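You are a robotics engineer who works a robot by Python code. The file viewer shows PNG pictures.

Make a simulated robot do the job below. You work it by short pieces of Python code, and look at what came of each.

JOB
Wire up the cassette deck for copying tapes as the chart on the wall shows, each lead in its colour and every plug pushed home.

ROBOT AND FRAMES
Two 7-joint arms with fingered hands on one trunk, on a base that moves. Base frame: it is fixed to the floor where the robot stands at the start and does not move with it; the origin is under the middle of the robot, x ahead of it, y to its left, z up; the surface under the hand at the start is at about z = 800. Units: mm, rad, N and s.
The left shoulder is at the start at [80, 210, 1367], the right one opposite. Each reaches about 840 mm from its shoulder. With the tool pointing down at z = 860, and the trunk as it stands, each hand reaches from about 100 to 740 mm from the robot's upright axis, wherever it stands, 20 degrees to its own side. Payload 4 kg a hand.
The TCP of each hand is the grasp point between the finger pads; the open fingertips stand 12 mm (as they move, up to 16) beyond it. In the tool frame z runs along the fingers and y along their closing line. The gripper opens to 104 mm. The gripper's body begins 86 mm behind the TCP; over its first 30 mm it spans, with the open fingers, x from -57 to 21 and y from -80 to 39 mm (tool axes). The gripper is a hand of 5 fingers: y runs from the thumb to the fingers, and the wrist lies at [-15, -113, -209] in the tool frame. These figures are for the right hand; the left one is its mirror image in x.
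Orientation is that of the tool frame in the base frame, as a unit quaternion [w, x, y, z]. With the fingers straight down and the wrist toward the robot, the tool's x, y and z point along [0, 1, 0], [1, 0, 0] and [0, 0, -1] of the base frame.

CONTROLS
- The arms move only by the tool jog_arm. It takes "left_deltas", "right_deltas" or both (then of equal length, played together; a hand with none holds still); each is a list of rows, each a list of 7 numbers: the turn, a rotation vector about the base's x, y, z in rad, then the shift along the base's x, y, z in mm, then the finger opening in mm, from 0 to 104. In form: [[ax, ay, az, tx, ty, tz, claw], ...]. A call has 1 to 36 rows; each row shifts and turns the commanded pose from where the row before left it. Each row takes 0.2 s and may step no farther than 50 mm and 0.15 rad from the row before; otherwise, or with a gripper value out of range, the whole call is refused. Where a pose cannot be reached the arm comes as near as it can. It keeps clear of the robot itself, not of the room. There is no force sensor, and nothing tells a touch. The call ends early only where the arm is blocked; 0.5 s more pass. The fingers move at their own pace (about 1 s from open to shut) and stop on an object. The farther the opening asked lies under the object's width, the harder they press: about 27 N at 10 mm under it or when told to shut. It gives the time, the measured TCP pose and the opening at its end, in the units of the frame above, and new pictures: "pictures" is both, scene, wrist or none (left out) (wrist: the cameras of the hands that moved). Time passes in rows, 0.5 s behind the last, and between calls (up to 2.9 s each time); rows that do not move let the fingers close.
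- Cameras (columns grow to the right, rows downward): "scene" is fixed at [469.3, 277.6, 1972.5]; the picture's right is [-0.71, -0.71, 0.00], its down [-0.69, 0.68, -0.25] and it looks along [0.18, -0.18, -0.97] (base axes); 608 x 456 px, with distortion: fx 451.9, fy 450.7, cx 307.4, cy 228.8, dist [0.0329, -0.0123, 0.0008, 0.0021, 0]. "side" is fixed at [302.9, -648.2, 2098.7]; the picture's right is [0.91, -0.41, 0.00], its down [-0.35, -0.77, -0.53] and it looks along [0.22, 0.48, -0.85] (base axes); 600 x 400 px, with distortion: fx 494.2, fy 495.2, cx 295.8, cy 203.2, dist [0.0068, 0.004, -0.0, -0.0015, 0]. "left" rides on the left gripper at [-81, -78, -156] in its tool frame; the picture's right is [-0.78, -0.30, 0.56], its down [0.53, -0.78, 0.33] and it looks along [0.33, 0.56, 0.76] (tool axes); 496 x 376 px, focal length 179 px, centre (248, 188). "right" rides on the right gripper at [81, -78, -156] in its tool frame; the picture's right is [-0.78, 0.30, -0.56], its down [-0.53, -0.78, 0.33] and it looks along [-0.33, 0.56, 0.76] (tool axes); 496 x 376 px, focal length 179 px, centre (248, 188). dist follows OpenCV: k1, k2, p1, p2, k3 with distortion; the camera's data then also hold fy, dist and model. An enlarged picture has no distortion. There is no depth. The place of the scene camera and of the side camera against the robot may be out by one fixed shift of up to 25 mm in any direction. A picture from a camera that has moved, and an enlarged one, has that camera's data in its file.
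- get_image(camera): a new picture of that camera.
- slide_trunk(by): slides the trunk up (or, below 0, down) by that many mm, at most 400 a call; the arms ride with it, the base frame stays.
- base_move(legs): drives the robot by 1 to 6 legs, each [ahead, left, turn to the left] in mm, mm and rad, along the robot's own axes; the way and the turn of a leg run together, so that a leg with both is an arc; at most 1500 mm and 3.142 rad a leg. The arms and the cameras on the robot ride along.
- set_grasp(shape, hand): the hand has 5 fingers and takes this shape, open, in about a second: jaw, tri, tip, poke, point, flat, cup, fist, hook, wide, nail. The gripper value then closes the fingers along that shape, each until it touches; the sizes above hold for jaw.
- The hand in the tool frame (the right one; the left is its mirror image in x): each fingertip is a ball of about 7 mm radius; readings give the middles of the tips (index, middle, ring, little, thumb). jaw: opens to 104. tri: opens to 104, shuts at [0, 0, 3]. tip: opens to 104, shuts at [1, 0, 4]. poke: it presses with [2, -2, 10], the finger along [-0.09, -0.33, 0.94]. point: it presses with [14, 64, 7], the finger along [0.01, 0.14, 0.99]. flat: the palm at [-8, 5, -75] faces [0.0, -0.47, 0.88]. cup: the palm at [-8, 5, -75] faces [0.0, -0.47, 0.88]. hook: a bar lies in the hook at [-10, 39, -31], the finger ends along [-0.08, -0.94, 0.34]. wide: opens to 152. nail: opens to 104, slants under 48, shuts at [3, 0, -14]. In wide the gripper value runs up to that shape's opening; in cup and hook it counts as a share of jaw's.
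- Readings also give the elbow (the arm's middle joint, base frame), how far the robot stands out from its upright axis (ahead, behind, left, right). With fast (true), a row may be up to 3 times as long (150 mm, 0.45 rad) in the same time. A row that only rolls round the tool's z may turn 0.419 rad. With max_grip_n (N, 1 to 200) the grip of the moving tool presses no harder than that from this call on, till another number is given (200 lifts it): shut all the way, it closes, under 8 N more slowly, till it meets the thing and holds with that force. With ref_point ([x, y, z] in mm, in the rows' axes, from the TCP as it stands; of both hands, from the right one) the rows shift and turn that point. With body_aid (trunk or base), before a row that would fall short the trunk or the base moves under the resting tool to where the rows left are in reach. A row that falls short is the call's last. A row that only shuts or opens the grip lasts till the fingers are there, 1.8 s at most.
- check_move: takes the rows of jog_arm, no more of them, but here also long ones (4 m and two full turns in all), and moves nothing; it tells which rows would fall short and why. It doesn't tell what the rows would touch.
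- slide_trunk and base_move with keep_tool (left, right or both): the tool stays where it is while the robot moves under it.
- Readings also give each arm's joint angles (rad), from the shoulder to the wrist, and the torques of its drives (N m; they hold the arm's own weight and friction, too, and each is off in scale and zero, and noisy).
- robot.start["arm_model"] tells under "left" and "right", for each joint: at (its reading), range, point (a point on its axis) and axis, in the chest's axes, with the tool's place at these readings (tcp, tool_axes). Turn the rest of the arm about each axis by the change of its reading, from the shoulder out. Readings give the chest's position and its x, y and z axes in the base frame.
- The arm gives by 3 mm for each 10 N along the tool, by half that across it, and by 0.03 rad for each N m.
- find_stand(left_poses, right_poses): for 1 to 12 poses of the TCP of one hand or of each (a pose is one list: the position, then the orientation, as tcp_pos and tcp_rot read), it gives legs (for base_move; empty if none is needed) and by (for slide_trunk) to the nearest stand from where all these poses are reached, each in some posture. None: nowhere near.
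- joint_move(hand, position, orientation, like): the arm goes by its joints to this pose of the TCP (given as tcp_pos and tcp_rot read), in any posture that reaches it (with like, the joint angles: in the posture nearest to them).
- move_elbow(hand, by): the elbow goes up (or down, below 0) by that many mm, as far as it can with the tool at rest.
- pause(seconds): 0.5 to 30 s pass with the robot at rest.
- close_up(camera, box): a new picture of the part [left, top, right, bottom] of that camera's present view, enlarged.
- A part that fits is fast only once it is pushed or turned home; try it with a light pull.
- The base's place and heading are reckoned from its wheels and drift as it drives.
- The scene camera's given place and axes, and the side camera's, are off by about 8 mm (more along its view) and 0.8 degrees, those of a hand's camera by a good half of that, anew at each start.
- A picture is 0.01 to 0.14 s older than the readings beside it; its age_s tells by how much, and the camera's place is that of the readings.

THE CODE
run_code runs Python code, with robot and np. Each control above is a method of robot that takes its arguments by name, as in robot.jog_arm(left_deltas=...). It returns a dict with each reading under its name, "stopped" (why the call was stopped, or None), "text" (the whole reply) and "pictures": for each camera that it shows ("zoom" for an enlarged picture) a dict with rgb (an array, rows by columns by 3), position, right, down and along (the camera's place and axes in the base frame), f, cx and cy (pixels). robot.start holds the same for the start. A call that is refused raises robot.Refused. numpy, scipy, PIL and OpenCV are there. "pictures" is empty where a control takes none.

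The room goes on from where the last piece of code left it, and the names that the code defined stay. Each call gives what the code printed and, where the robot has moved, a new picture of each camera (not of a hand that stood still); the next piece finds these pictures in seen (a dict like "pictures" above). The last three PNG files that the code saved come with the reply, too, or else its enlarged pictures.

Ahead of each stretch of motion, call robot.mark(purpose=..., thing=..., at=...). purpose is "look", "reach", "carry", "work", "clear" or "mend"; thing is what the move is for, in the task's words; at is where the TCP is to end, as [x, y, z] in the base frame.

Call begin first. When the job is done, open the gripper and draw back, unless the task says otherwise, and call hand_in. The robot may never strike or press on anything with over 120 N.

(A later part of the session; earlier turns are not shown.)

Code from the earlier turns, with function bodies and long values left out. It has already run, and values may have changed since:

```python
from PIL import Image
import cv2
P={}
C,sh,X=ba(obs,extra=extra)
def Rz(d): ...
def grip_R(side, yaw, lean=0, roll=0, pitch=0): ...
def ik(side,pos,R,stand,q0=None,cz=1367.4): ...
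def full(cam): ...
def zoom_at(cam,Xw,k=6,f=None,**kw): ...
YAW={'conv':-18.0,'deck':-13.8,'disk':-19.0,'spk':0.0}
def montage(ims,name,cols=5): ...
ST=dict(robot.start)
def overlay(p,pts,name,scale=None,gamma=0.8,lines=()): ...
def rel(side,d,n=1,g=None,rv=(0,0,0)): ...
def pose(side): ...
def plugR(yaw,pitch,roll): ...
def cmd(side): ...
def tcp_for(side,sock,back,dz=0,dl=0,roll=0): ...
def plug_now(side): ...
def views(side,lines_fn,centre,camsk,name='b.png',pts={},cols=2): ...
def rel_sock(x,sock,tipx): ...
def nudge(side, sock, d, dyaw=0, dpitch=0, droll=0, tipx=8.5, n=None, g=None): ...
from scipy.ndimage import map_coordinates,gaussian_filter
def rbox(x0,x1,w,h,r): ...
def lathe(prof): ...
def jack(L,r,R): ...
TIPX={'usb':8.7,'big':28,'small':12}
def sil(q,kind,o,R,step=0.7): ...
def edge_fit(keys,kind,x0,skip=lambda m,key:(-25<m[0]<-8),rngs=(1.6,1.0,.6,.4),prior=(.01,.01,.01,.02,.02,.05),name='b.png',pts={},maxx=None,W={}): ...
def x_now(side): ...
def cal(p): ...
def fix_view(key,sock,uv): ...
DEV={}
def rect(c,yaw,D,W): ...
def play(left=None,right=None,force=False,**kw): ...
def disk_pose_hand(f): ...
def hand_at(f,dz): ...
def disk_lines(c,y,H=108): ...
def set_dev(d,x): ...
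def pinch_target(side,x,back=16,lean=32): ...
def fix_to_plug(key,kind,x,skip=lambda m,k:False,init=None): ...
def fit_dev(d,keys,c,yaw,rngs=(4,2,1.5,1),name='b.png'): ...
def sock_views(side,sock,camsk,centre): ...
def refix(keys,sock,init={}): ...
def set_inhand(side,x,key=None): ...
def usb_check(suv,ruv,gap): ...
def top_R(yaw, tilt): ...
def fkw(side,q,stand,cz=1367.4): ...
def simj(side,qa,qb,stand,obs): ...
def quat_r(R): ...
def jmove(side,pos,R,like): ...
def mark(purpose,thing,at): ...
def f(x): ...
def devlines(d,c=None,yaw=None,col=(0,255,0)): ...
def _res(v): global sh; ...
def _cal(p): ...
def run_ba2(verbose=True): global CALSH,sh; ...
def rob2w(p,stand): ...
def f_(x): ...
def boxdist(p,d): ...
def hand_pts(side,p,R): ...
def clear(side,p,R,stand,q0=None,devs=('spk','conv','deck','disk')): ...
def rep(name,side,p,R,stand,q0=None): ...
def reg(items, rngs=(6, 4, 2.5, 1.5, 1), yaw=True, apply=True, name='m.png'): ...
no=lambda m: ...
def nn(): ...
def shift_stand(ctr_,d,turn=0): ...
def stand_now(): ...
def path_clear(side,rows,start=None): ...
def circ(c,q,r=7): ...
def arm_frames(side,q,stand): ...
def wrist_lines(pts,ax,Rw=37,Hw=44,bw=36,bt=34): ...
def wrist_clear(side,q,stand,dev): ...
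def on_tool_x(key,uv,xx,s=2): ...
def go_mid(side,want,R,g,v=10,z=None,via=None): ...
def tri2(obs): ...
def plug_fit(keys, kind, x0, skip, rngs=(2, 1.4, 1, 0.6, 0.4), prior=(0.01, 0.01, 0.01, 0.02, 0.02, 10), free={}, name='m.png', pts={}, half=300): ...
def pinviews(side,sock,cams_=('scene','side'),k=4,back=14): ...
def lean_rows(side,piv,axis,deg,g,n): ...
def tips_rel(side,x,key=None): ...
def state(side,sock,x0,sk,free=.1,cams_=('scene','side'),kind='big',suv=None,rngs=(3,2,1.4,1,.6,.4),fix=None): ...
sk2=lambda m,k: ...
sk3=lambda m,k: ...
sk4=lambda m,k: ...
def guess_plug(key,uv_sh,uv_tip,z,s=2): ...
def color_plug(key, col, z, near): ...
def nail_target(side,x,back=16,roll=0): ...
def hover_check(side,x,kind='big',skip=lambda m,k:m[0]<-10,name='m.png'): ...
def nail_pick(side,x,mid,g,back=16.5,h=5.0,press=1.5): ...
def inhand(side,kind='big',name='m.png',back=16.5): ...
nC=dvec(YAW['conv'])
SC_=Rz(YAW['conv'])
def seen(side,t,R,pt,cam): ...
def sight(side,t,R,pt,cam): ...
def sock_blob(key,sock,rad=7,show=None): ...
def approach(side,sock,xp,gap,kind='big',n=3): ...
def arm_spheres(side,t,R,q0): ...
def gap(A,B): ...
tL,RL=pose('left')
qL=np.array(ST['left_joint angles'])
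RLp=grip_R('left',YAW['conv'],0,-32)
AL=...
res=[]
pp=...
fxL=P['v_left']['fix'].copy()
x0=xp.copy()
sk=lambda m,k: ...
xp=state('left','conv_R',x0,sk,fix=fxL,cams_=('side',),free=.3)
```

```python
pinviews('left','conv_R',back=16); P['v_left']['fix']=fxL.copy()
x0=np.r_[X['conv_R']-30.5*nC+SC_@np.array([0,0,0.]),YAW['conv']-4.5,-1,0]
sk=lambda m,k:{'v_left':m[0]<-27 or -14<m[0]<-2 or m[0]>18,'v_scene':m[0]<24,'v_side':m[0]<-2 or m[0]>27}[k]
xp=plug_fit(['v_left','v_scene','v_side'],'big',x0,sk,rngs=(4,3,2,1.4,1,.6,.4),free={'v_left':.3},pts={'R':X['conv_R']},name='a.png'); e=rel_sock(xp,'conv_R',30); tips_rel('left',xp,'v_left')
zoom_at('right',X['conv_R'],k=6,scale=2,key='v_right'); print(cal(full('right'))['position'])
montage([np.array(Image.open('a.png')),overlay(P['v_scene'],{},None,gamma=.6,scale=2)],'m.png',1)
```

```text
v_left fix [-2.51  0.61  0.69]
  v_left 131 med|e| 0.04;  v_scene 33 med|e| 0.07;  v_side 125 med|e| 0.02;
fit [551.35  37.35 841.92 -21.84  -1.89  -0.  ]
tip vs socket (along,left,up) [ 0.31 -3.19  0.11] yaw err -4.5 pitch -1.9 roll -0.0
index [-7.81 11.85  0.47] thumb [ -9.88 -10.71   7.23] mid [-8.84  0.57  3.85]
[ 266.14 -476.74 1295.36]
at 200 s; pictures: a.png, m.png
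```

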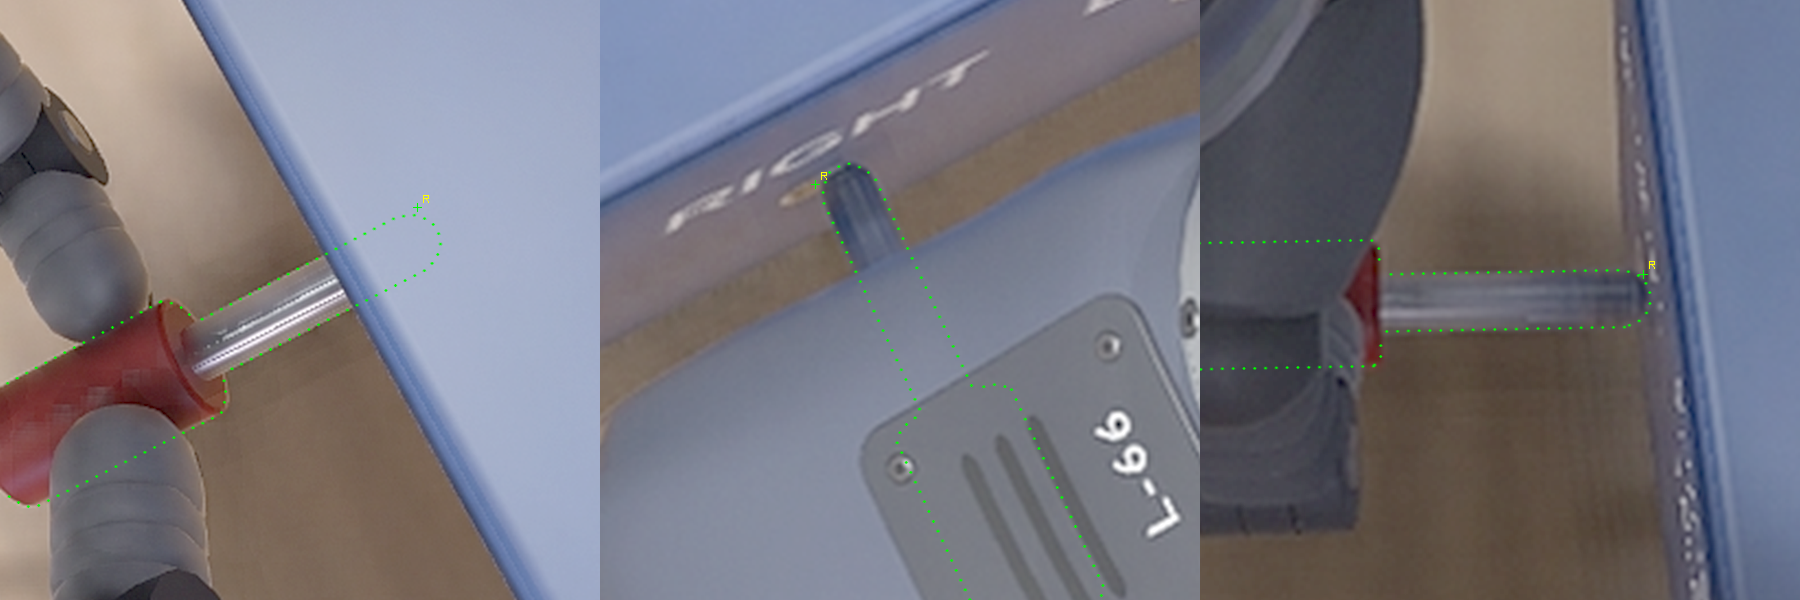

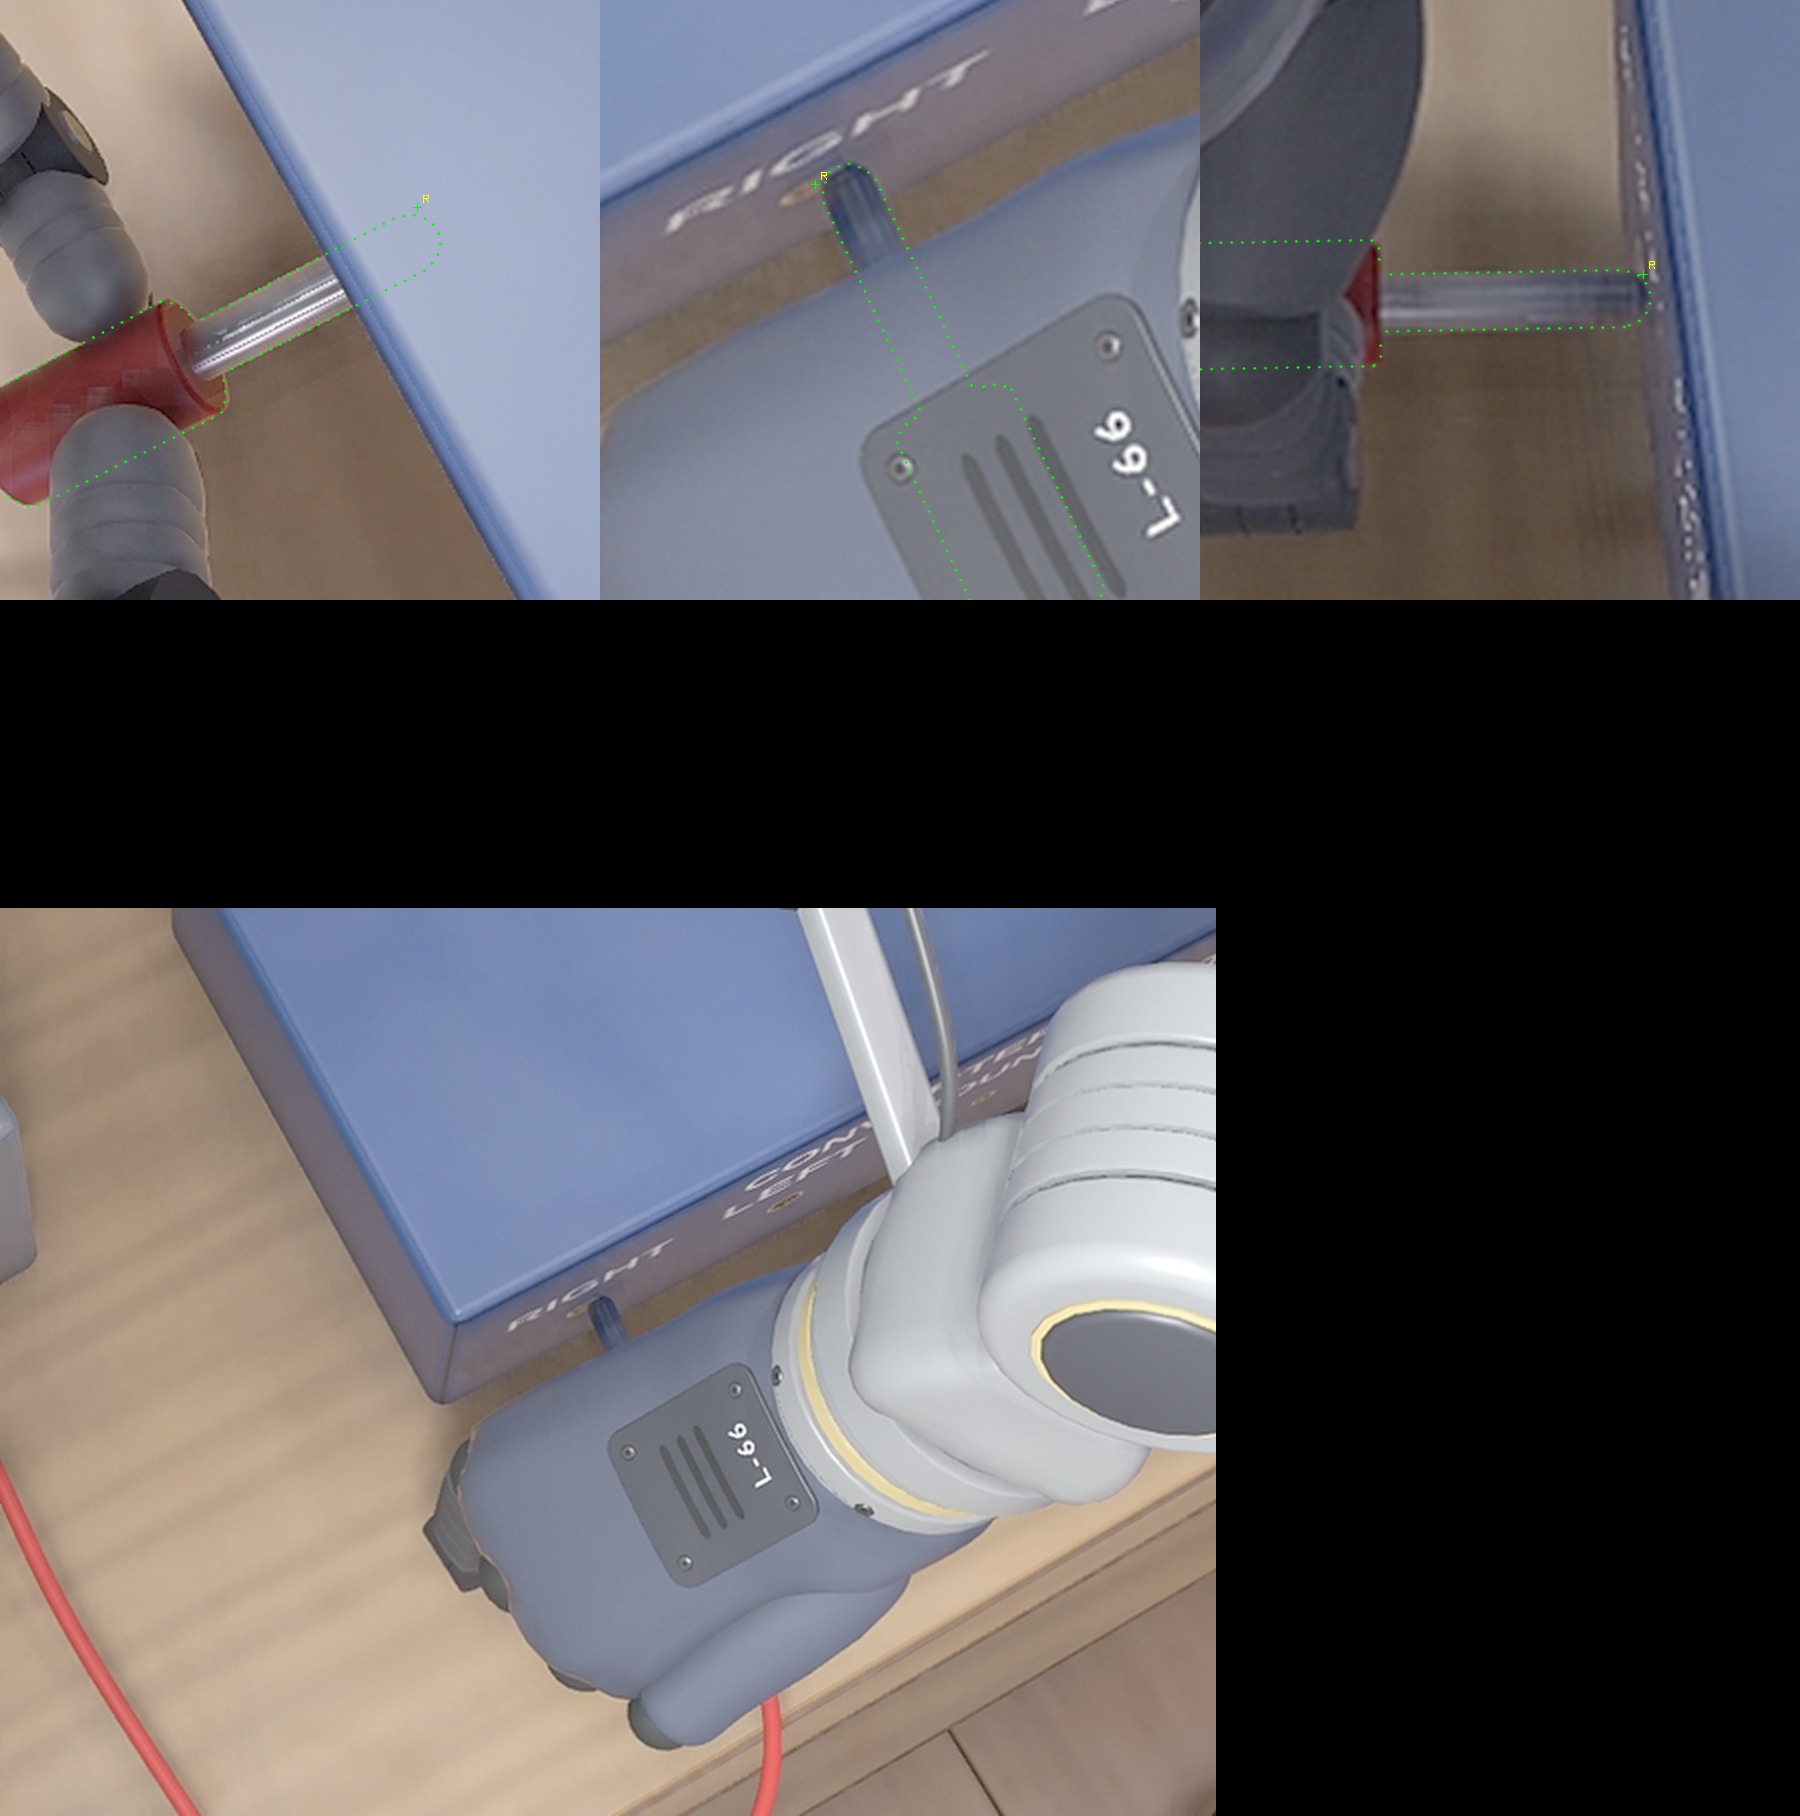

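```python
mark('mend','red plug missed converter RIGHT',pose('left')[0])
set_inhand('left',xp,'v_left'); fxL=P['v_left']['fix'].copy()
ll=rel('left',-2.5*nC,1,g=0)+nudge('left','conv_R',[-0.3,3.0,0],dyaw=3.5,dpitch=1.0,tipx=30,n=2)
r=play(left=ll,blend=0)
def tipcheck(side,sock,x0,sk,fix,kind='big',rngs=(3,2,1.4,1,.6,.4),cams_=('scene','side'),free=.2):
    pinviews(side,sock,cams_,back=16); key='v_'+side; P[key]['fix']=np.array(fix,float)
    x=plug_fit([key]+['v_'+c for c in cams_],kind,x0,sk,rngs=rngs,free={key:free},pts={'S':X[sock]}); e=rel_sock(x,sock,TIPX[kind]); tips_rel(side,x,key)
    print('lag',Rz(-YAW[sock.split('_')[0]])@(cmd(side)[0]-pose(side)[0])); return x,e
x0=np.r_[X['conv_R']-32.3*nC+[0,0,.5],YAW['conv']-.5,-1,0]
xp,e=tipcheck('left','conv_R',x0,sk,fxL)
```

```text
left at [542.02  41.59 830.91] err [-0.42  0.26  0.52] [ 1. -3. -1.] w 6.9 q [-1.11  0.67  2.47  1.75 -0.72 -0.85  0.87]
v_left fix [-0.98 -0.06  0.28]
  v_left 130 med|e| 0.03;  v_scene 31 med|e| 0.04;  v_side 123 med|e| 0.03;
fit [550.35  39.2  840.88 -17.76  -3.2   -0.  ]
tip vs socket (along,left,up) [-1.13  0.41 -1.61] yaw err -0.4 pitch -3.2 roll -0.0
index [-7.36 11.57  1.3 ] thumb [-8.95 -9.41  7.58] mid [-8.16  1.08  4.44]
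lag [ 0.97 -0.72 -0.63]
at 201 s; pictures: scene, left, side, m.png
```

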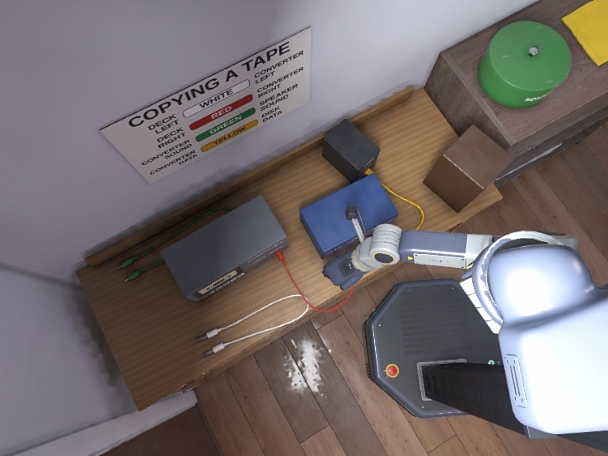

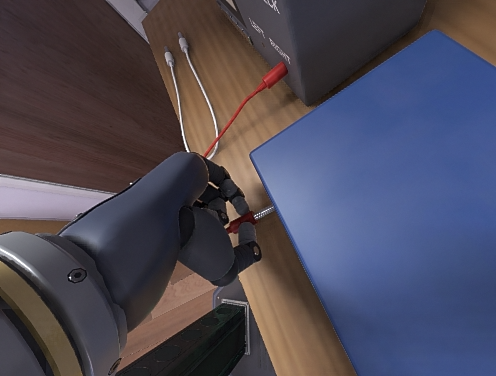

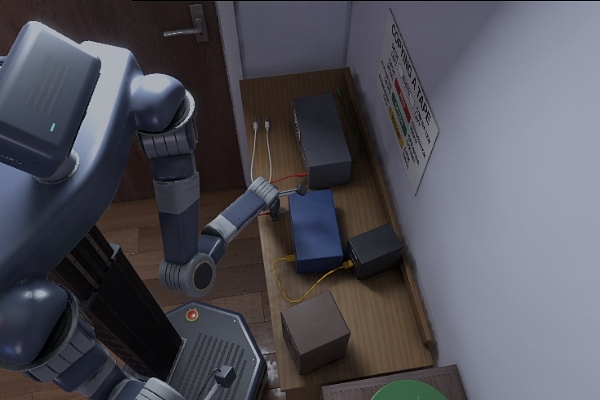

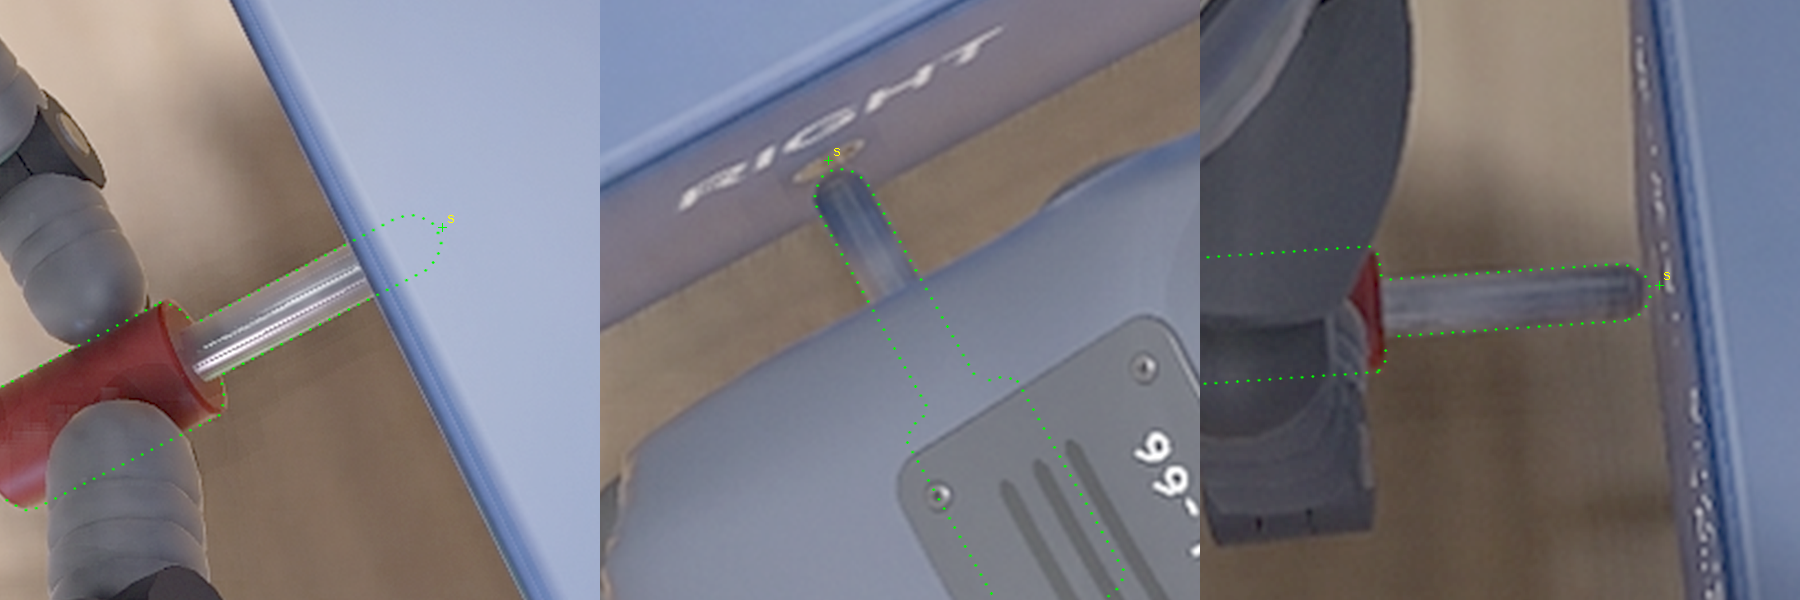

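```python
for cam in['scene','side']: zoom_at(cam,X['conv_D']-12*nC,k=6,scale=2,key='p_'+cam)
xy_=edge_fit(['p_scene','p_side'],'usb',np.r_[X['conv_D'],YAW['conv'],0,0],skip=lambda m,k:m[0]>-1 or m[0]<-32,rngs=(3,2,1,.6,.4),prior=(.01,.01,.01,.02,.1,.1),name='m.png'); rel_sock(xy_,'conv_D',0)
```

```text
p_scene 28 med|e| 0.13;  p_side 99 med|e| 0.07;
fit [ 535.13 -115.18  842.31  -19.04    4.52   -0.14]
tip vs socket (along,left,up) [ 0.51 -0.89  1.5 ] yaw err -1.7 pitch 4.5 roll -0.1
at 201 s; pictures: m.png
```

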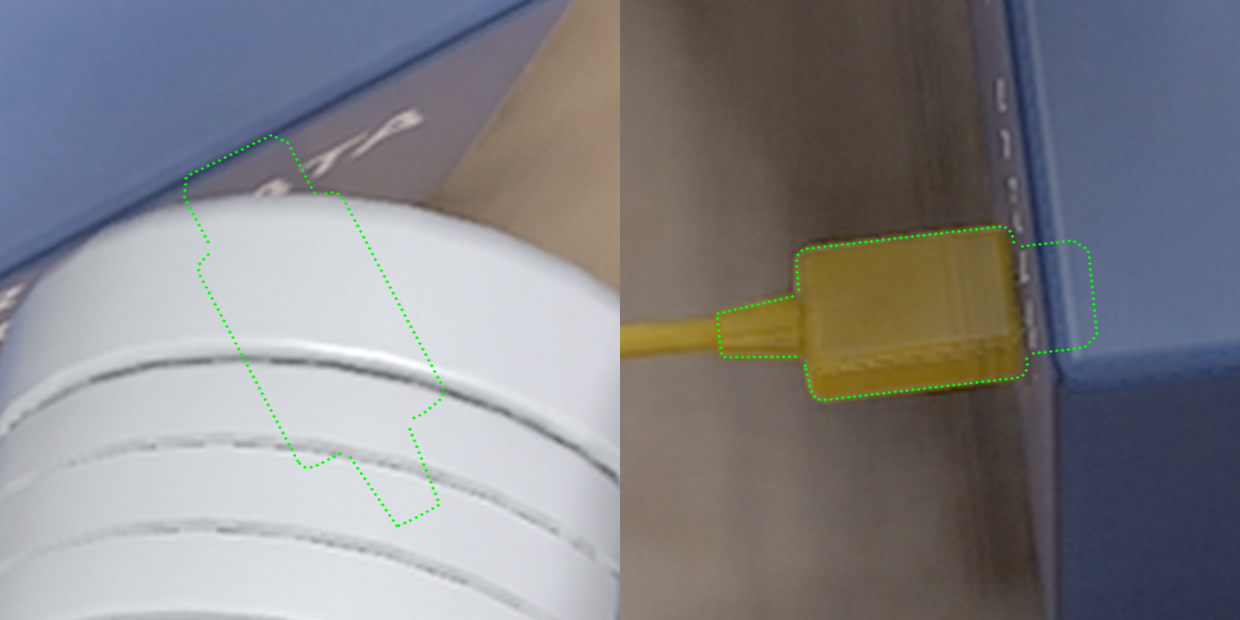

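```python
set_inhand('left',xp,'v_left'); fxL=P['v_left']['fix'].copy()
r=play(left=nudge('left','conv_R',[0.2,-0.2,1.5],dyaw=0.3,dpitch=2.2,tipx=30,n=2),blend=0)
x0=np.r_[X['conv_R']-31*nC+[0,0,.5],YAW['conv'],-1,0]
xp,e=tipcheck('left','conv_R',x0,sk,fxL)
```

```text
left at [542.6   41.43 831.33] err [-0.22  0.65  0.96] [ 2.  1. -5.] w 6.9 q [-1.14  0.68  2.5   1.76 -0.68 -0.82  0.85]
v_left fix [-1.42 -0.32  0.2 ]
  v_left 138 med|e| 0.03;  v_scene 31 med|e| 0.05;  v_side 124 med|e| 0.02;
fit [550.78  38.8  841.04 -15.06  -2.42  -0.  ]
tip vs socket (along,left,up) [-0.61  1.57 -1.05] yaw err 2.3 pitch -2.4 roll -0.0
index [-7.24 12.02  1.79] thumb [-9.9  -8.87  7.99] mid [-8.57  1.58  4.89]
lag [ 0.68 -1.35 -1.19]
at 202 s; pictures: scene, side, m.png
```

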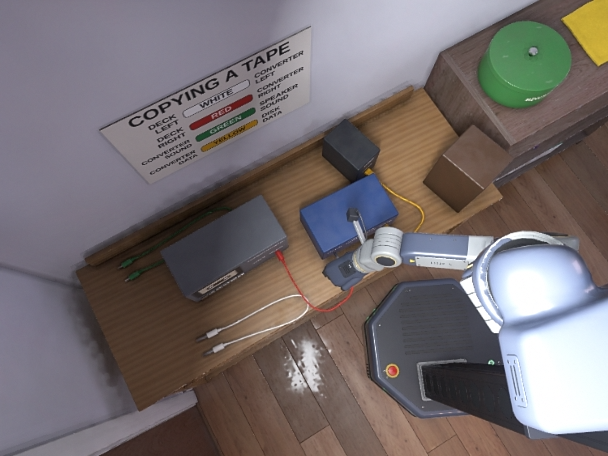

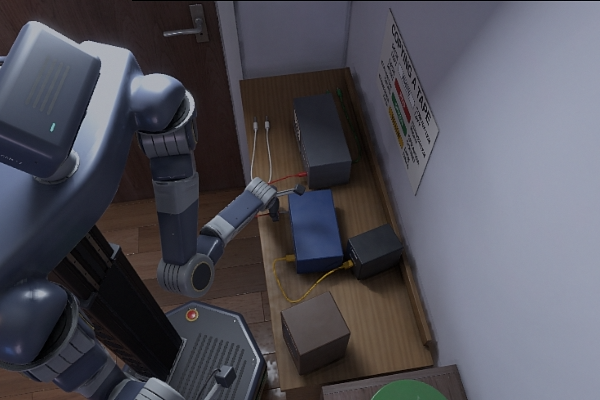

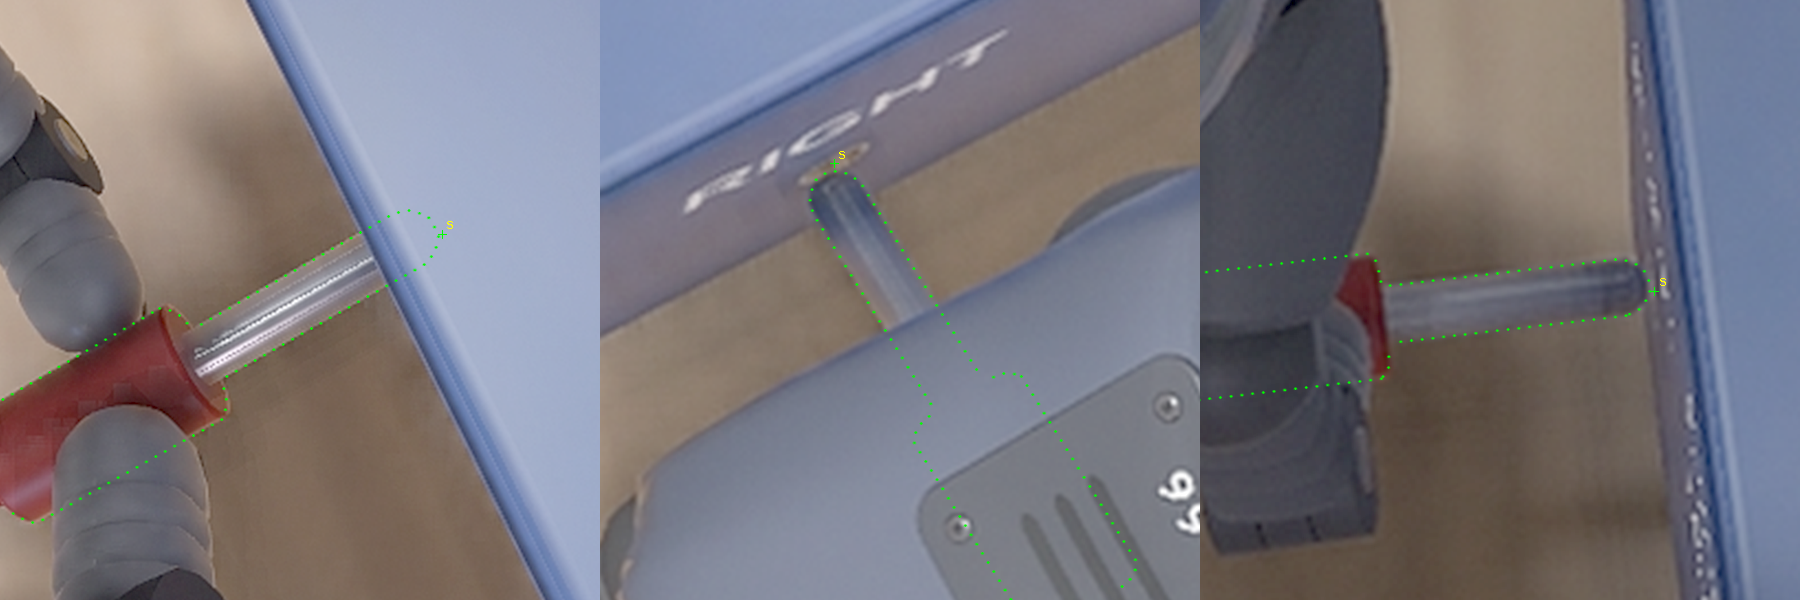

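```python
def centre_tip(side,sock,xp,sk,kind='big',gap=0.8,tol=0.55,it=3,**kw):
    y=YAW[sock.split('_')[0]]; tx=TIPX[kind]; key='v_'+side
    for i in range(it):
        e=Rz(-y)@(xp[:3]+plugR(*xp[3:])[:,0]*tx-X[sock])
        if np.hypot(e[1],e[2])<tol and e[0]>-gap-1.2: return xp,True
        d=Rz(y)@np.array([-gap-e[0],-.9*e[1],-.9*e[2]]); play(**{side:rel(side,d,max(1,int(np.linalg.norm(d)/4)+1),g=0)},blend=0,**kw)
        x0=xp.copy(); x0[:3]+=d; xp,e=tipcheck(side,sock,x0,sk,P[key]['fix'],kind)
    return xp,np.hypot(e[1],e[2])<tol
xp,ok=centre_tip('left','conv_R',xp,sk,max_grip_n=9); print(ok)
```

```text
left at [540.7   38.   832.34] err [-1.53 -1.47  1.03] [ 2.  1. -4.] w 5.9 q [-1.14  0.69  2.5   1.77 -0.68 -0.82  0.85]
v_left fix [ 3.49 -9.86 23.96]
  v_left 104 med|e| 0.13;  v_scene 31 med|e| 0.08;  v_side 120 med|e| 0.03;
fit [548.9   33.32 846.98 -11.95 -10.16  -0.  ]
tip vs socket (along,left,up) [-1.31 -2.64  0.87] yaw err 5.4 pitch -10.2 roll -0.0
index [-2.87  5.35 19.74] thumb [ -8.05 -14.66  25.51] mid [-5.46 -4.66 22.62]
lag [ 0.79  1.03 -0.18]
left at [542.34  41.22 832.3 ] err [-1.09 -0.37  1.77] [ 2.  0. -5.] w 5.9 q [-1.13  0.68  2.5   1.76 -0.67 -0.82  0.85]
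v_left fix [-0.57 -4.54 10.35]
  v_left 131 med|e| 0.09;  v_scene 20 med|e| 0.04;  v_side 124 med|e| 0.03;
fit [549.93  35.45 847.81 -14.29  -2.32  -0.  ]
tip vs socket (along,left,up) [-0.44 -1.47  5.77] yaw err 3.1 pitch -2.3 roll -0.0
index [-6.85 11.23  6.05] thumb [ -7.81 -11.67  12.23] mid [-7.33 -0.22  9.14]
lag [ 0.74  0.17 -2.08]
left at [542.45  42.29 826.54] err [-1.03 -0.68  1.21] [ 2.  1. -5.] w 5.9 q [-1.13  0.67  2.5   1.74 -0.67 -0.81  0.85]
v_left fix [ 0.69 -3.11  6.77]
  v_left 133 med|e| 0.09;  v_scene 22 med|e| 0.02;  v_side 124 med|e| 0.03;
fit [551.37  39.02 836.97 -14.42  -1.76  -0.  ]
tip vs socket (along,left,up) [-0.11  2.3  -4.77] yaw err 3.0 pitch -1.8 roll -0.0
index [-6.3  10.96  7.05] thumb [ -7.13 -11.94  13.26] mid [-6.72 -0.49 10.16]
lag [ 0.3  -0.35 -0.95]
False
at 204 s; pictures: scene, left, side, m.png
```

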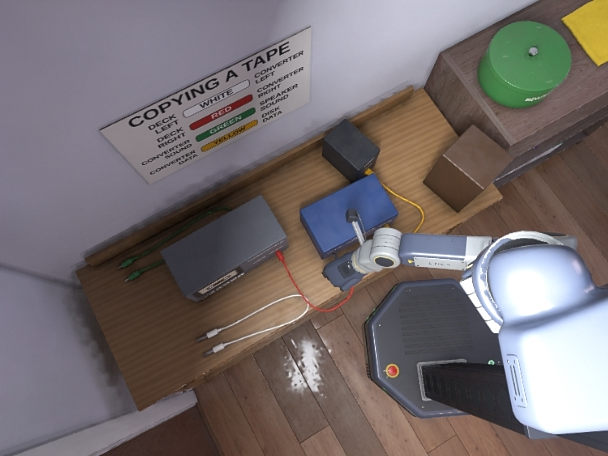

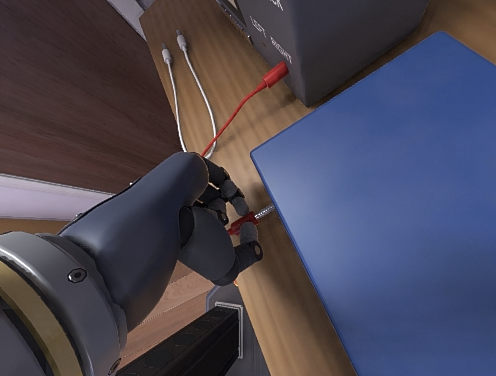

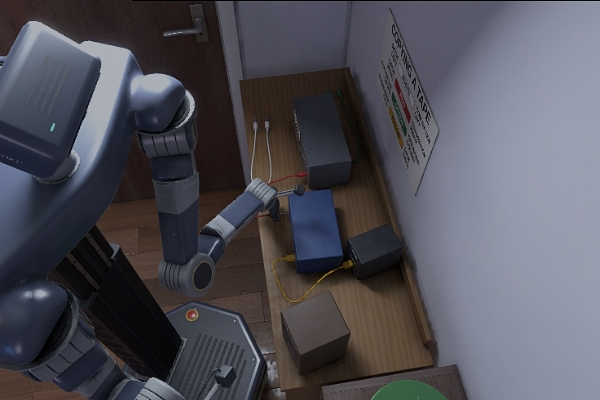

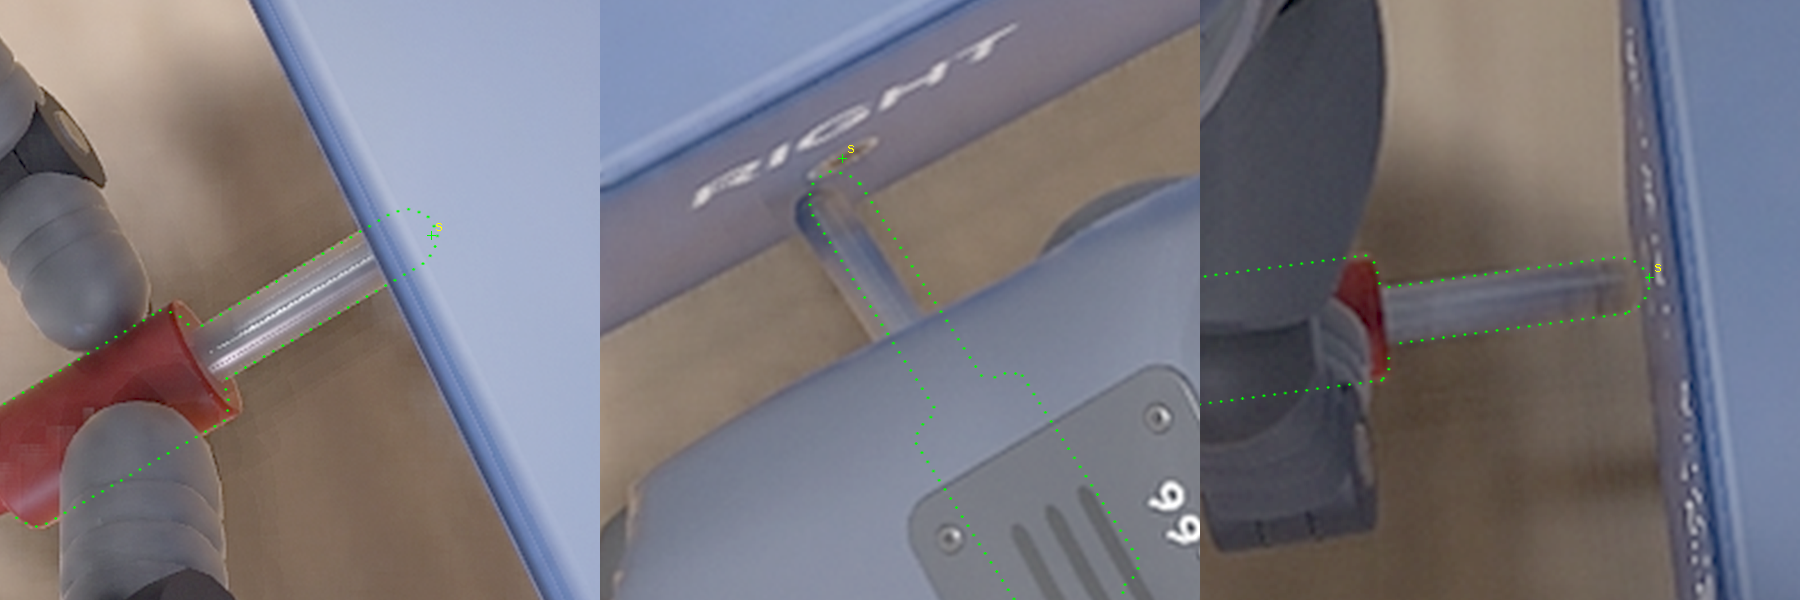

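```python
def plug_cost(keys,kind,x,skip):
    # mean edge strength along the model's outline, per view
    out=[]
    for k in keys:
        q=cal(P[k]); 
        if 'lab' not in P[k]: P[k]['lab']=gaussian_filter(cv2.cvtColor(np.clip(255*(P[k]['rgb']/255.)**.7,0,255).astype(np.uint8),cv2.COLOR_RGB2LAB).astype(float)*[.6,1.5,1.5],(.8,.8,0))
        S,pm=sil(q,kind,x[:3],plugR(*x[3:]),.5); S=np.array([s for s in S if not skip(s[:3],k)]); v=[]
        for sg in(1,-1):
            U=S[:,3:5]+sg*1.2*S[:,5:7]; v.append(np.stack([map_coordinates(P[k]['lab'][...,c],[U[:,1],U[:,0]],order=1,mode='nearest') for c in range(3)],-1))
        out.append(np.minimum(np.linalg.norm(v[0]-v[1],axis=1),20).mean())
    return np.array(out)
import io,contextlib
def robust_fit(keys,kind,x0,skip,fix,free=.6,n=10,sig=(1.5,1.5,1.5,2,2,0),pts={},name='m.png',prior=(.01,.01,.01,.03,.03,10)):
    rs=np.random.RandomState(0); best=None; key=keys[0]
    for i in range(n):
        P[key]['fix']=np.array(fix,float); xi=np.array(x0,float)+(rs.randn(6)*sig if i else 0)
        with contextlib.redirect_stdout(io.StringIO()):
            try: x=plug_fit(keys,kind,xi,skip,rngs=(2.5,1.5,1,.6,.4),free={key:free},name=None,prior=prior)
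            except Exception as ex: continue
        c=plug_cost(keys,kind,x,skip); s=np.log(c).sum()
        if best is None or s>best[0]: best=(s,x,P[key]['fix'].copy(),c)
    P[key]['fix']=best[2]; print('edge strength',best[3])
    return plug_fit(keys,kind,best[1],skip,rngs=(.6,.4),free={key:free},name=name,pts=pts,prior=prior)
fxL=np.array([-1.4,0,0.3]); K3=['v_left','v_scene','v_side']
x0=x_now('left'); x0[:3]+=fxL; x0[3]+=2.5; print(x0)
sk=lambda m,k:{'v_left':m[0]<-27 or -14<m[0]<-2 or m[0]>18,'v_scene':m[0]<20,'v_side':m[0]<-2}[k]
xp=robust_fit(K3,'big',x0,sk,fxL,pts={'S':X['conv_R']}); e=rel_sock(xp,'conv_R',30); tips_rel('left',xp,'v_left')
```

```text
[551.2   40.47 836.48 -15.15  -1.32   0.03]
edge strength [16.86 14.35 13.9 ]
v_left fix [-1.45  0.1  -0.13]
  v_left 135 med|e| 0.03;  v_scene 47 med|e| 0.04;  v_side 143 med|e| 0.03;
fit [551.64  40.2  835.01 -13.48  -3.87   0.03]
tip vs socket (along,left,up) [-0.29  3.99 -7.83] yaw err 3.9 pitch -3.9 roll 0.0
index [-8.85 12.47  1.7 ] thumb [-10.28 -10.42   7.85] mid [-9.56  1.02  4.78]
at 204 s; pictures: m.png
```

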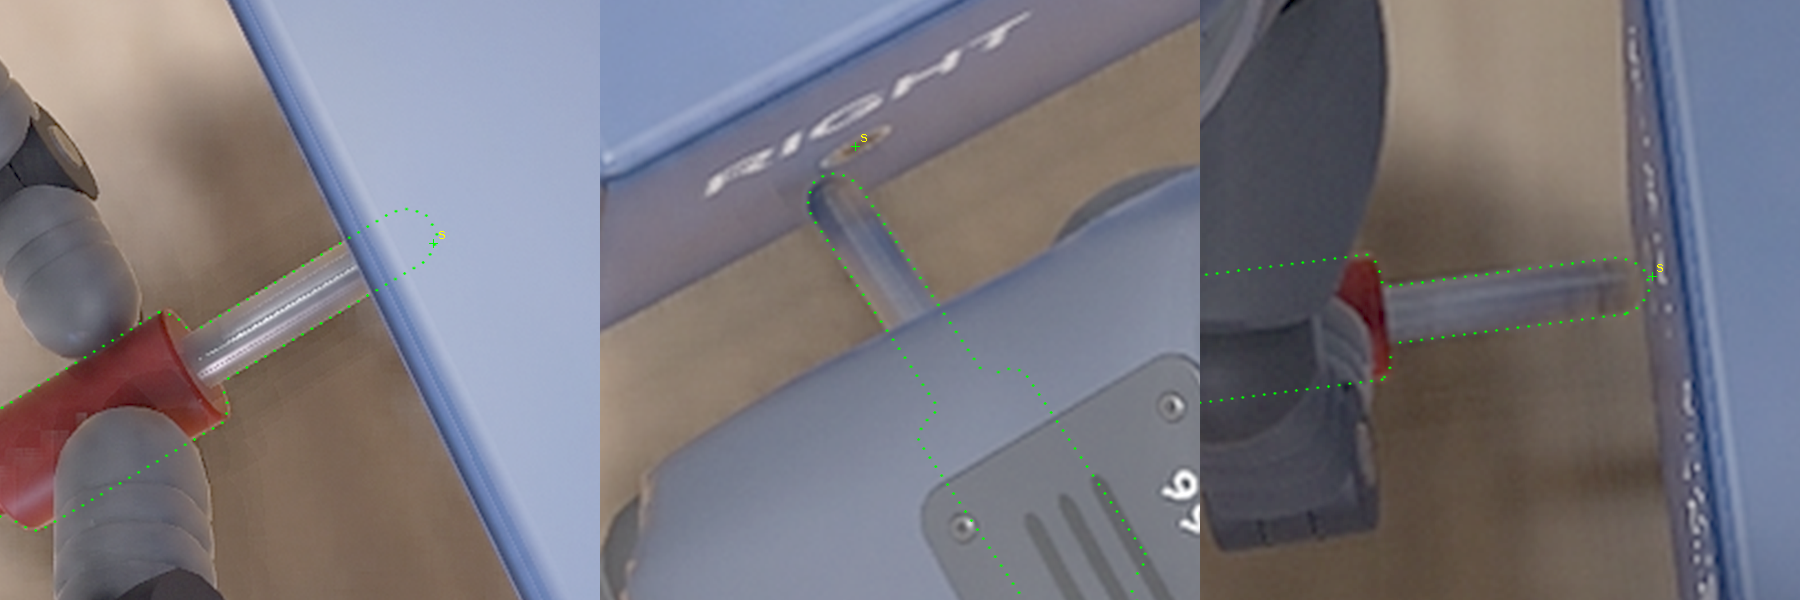

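```python
set_inhand('left',xp,'v_left'); fxL=P['v_left']['fix'].copy()
def tipcheck(side,sock,sk,fix,kind='big',cams_=('scene','side'),n=8,dx=np.zeros(6)):
    pinviews(side,sock,cams_,back=16 if kind=='big' else 6); key='v_'+side; x0=x_now(side)+dx; x0[:3]+=fix
    x=robust_fit([key]+['v_'+c for c in cams_],kind,x0,sk,fix,pts={'S':X[sock]},n=n); e=rel_sock(x,sock,TIPX[kind]); tips_rel(side,x,key); set_inhand(side,x,key)
    print('lag',Rz(-YAW[sock.split('_')[0]])@(cmd(side)[0]-pose(side)[0])); return x,e
ll=rel('left',-1.5*nC,1,g=0)+nudge('left','conv_R',[0.3,-3.9,7.7],dyaw=-3.2,dpitch=3.0,tipx=30,n=3)
r=play(left=ll,blend=0)
xp,e=tipcheck('left','conv_R',sk,fxL)
```

```text
left at [542.28  41.02 832.36] err [ 0.1  -0.61  1.41] [-5. -3. -0.] w 5.9 q [-1.09  0.72  2.56  1.78 -0.52 -0.72  0.63]
edge strength [15.85 19.04 15.85]
v_left fix [-2.52  1.53 -0.17]
  v_left 135 med|e| 0.03;  v_scene 48 med|e| 0.03;  v_side 145 med|e| 0.03;
fit [550.02  39.1  841.33 -16.26  -0.93  -0.5 ]
tip vs socket (along,left,up) [-1.38  1.01  0.02] yaw err 1.1 pitch -0.9 roll -0.5
index [-8.78 12.46  1.7 ] thumb [-10.33 -10.37   8.05] mid [-9.55  1.05  4.88]
lag [-1.39  0.14 -1.27]
at 206 s; pictures: scene, left, side, m.png
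```

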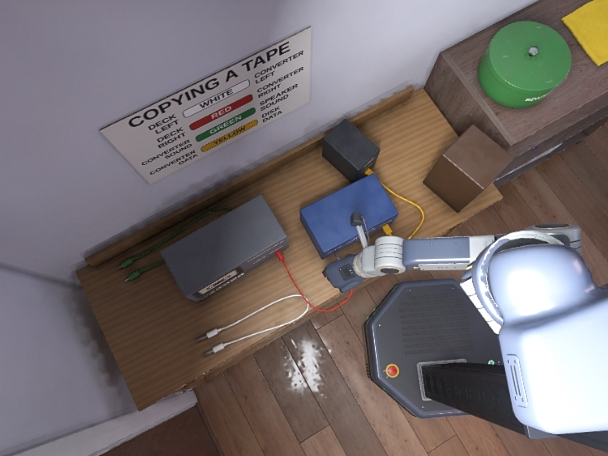

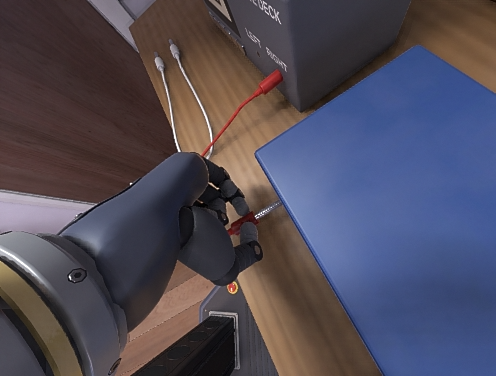

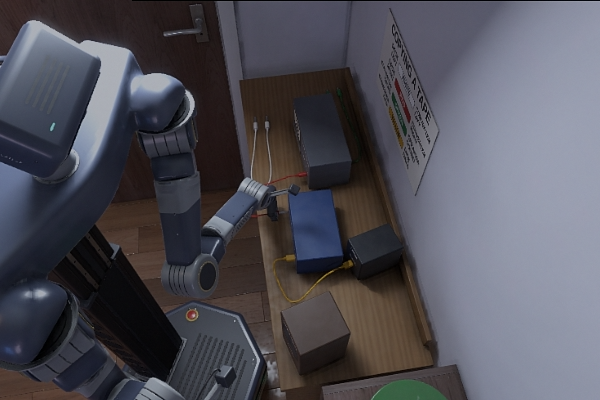

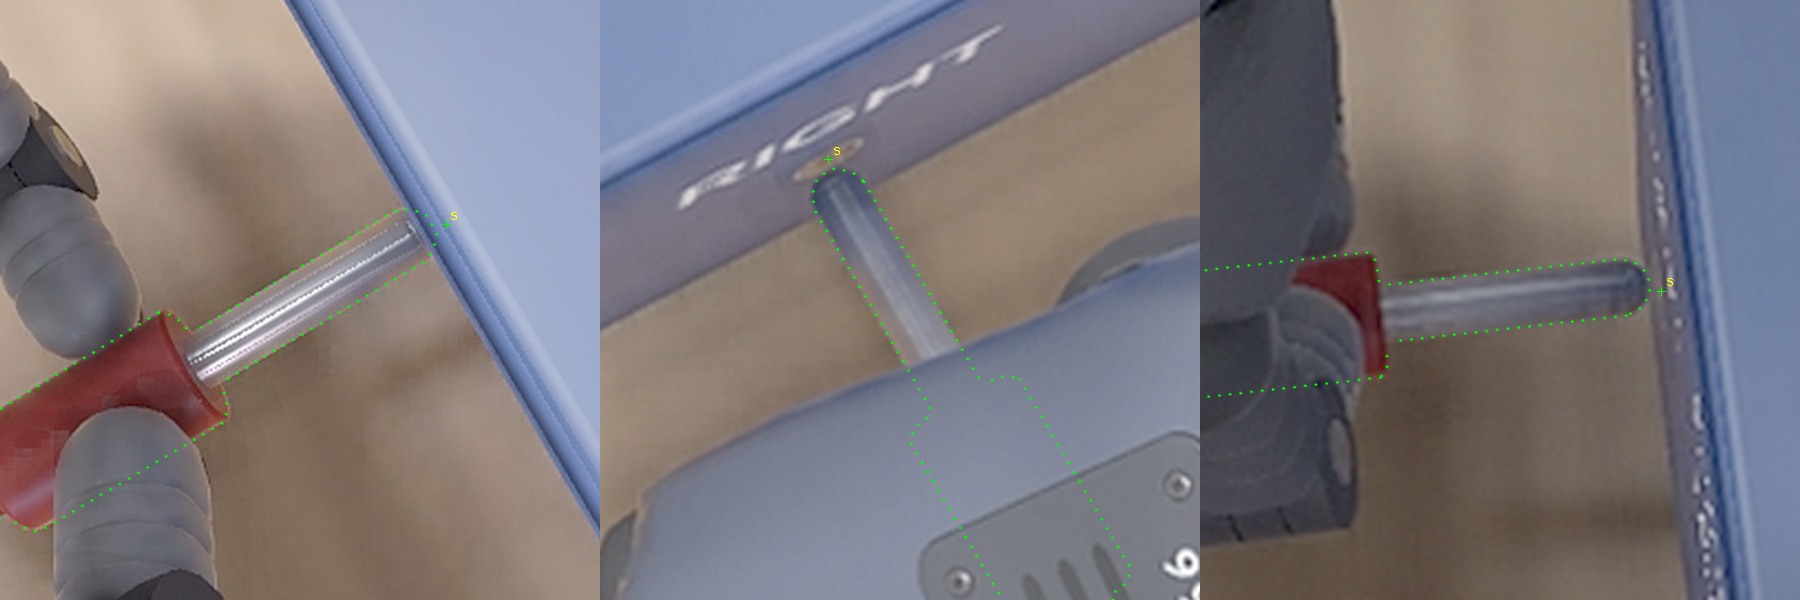

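```python
mark('work','red plug into converter RIGHT',X['conv_R']-34*nC+[0,0,-14])
fxL=P['v_left']['fix'].copy()
ll=rel('left',SC_@np.array([1.0,-0.7,0]),1,g=0)+rel('left',SC_@np.array([4.5,0,0]),3,g=0)
r=play(left=ll,blend=0)
sk=lambda m,k:m[0]>24 or {'v_left':m[0]<-27 or -14<m[0]<-2 or m[0]>18,'v_scene':m[0]<12,'v_side':m[0]<-5}[k]
xp,e=tipcheck('left','conv_R',sk,fxL)
```

```text
left at [546.46  38.8  832.01] err [-0.76 -0.5   1.07] [-4. -3. -2.] w 5.9 q [-1.07  0.72  2.54  1.77 -0.54 -0.73  0.64]
edge strength [16.08 17.42 14.93]
v_left fix [-1.88  0.61 -0.39]
  v_left 134 med|e| 0.03;  v_scene 47 med|e| 0.05;  v_side 120 med|e| 0.02;
fit [554.5   36.48 841.1  -16.39  -0.4   -0.46]
tip vs socket (along,left,up) [ 3.68 -0.22  0.07] yaw err 1.0 pitch -0.4 roll -0.5
index [-8.9  12.51  1.51] thumb [-10.38 -10.32   7.86] mid [-9.64  1.1   4.68]
lag [ 0.09 -0.16 -0.98]
at 207 s; pictures: scene, left, side, m.png
```

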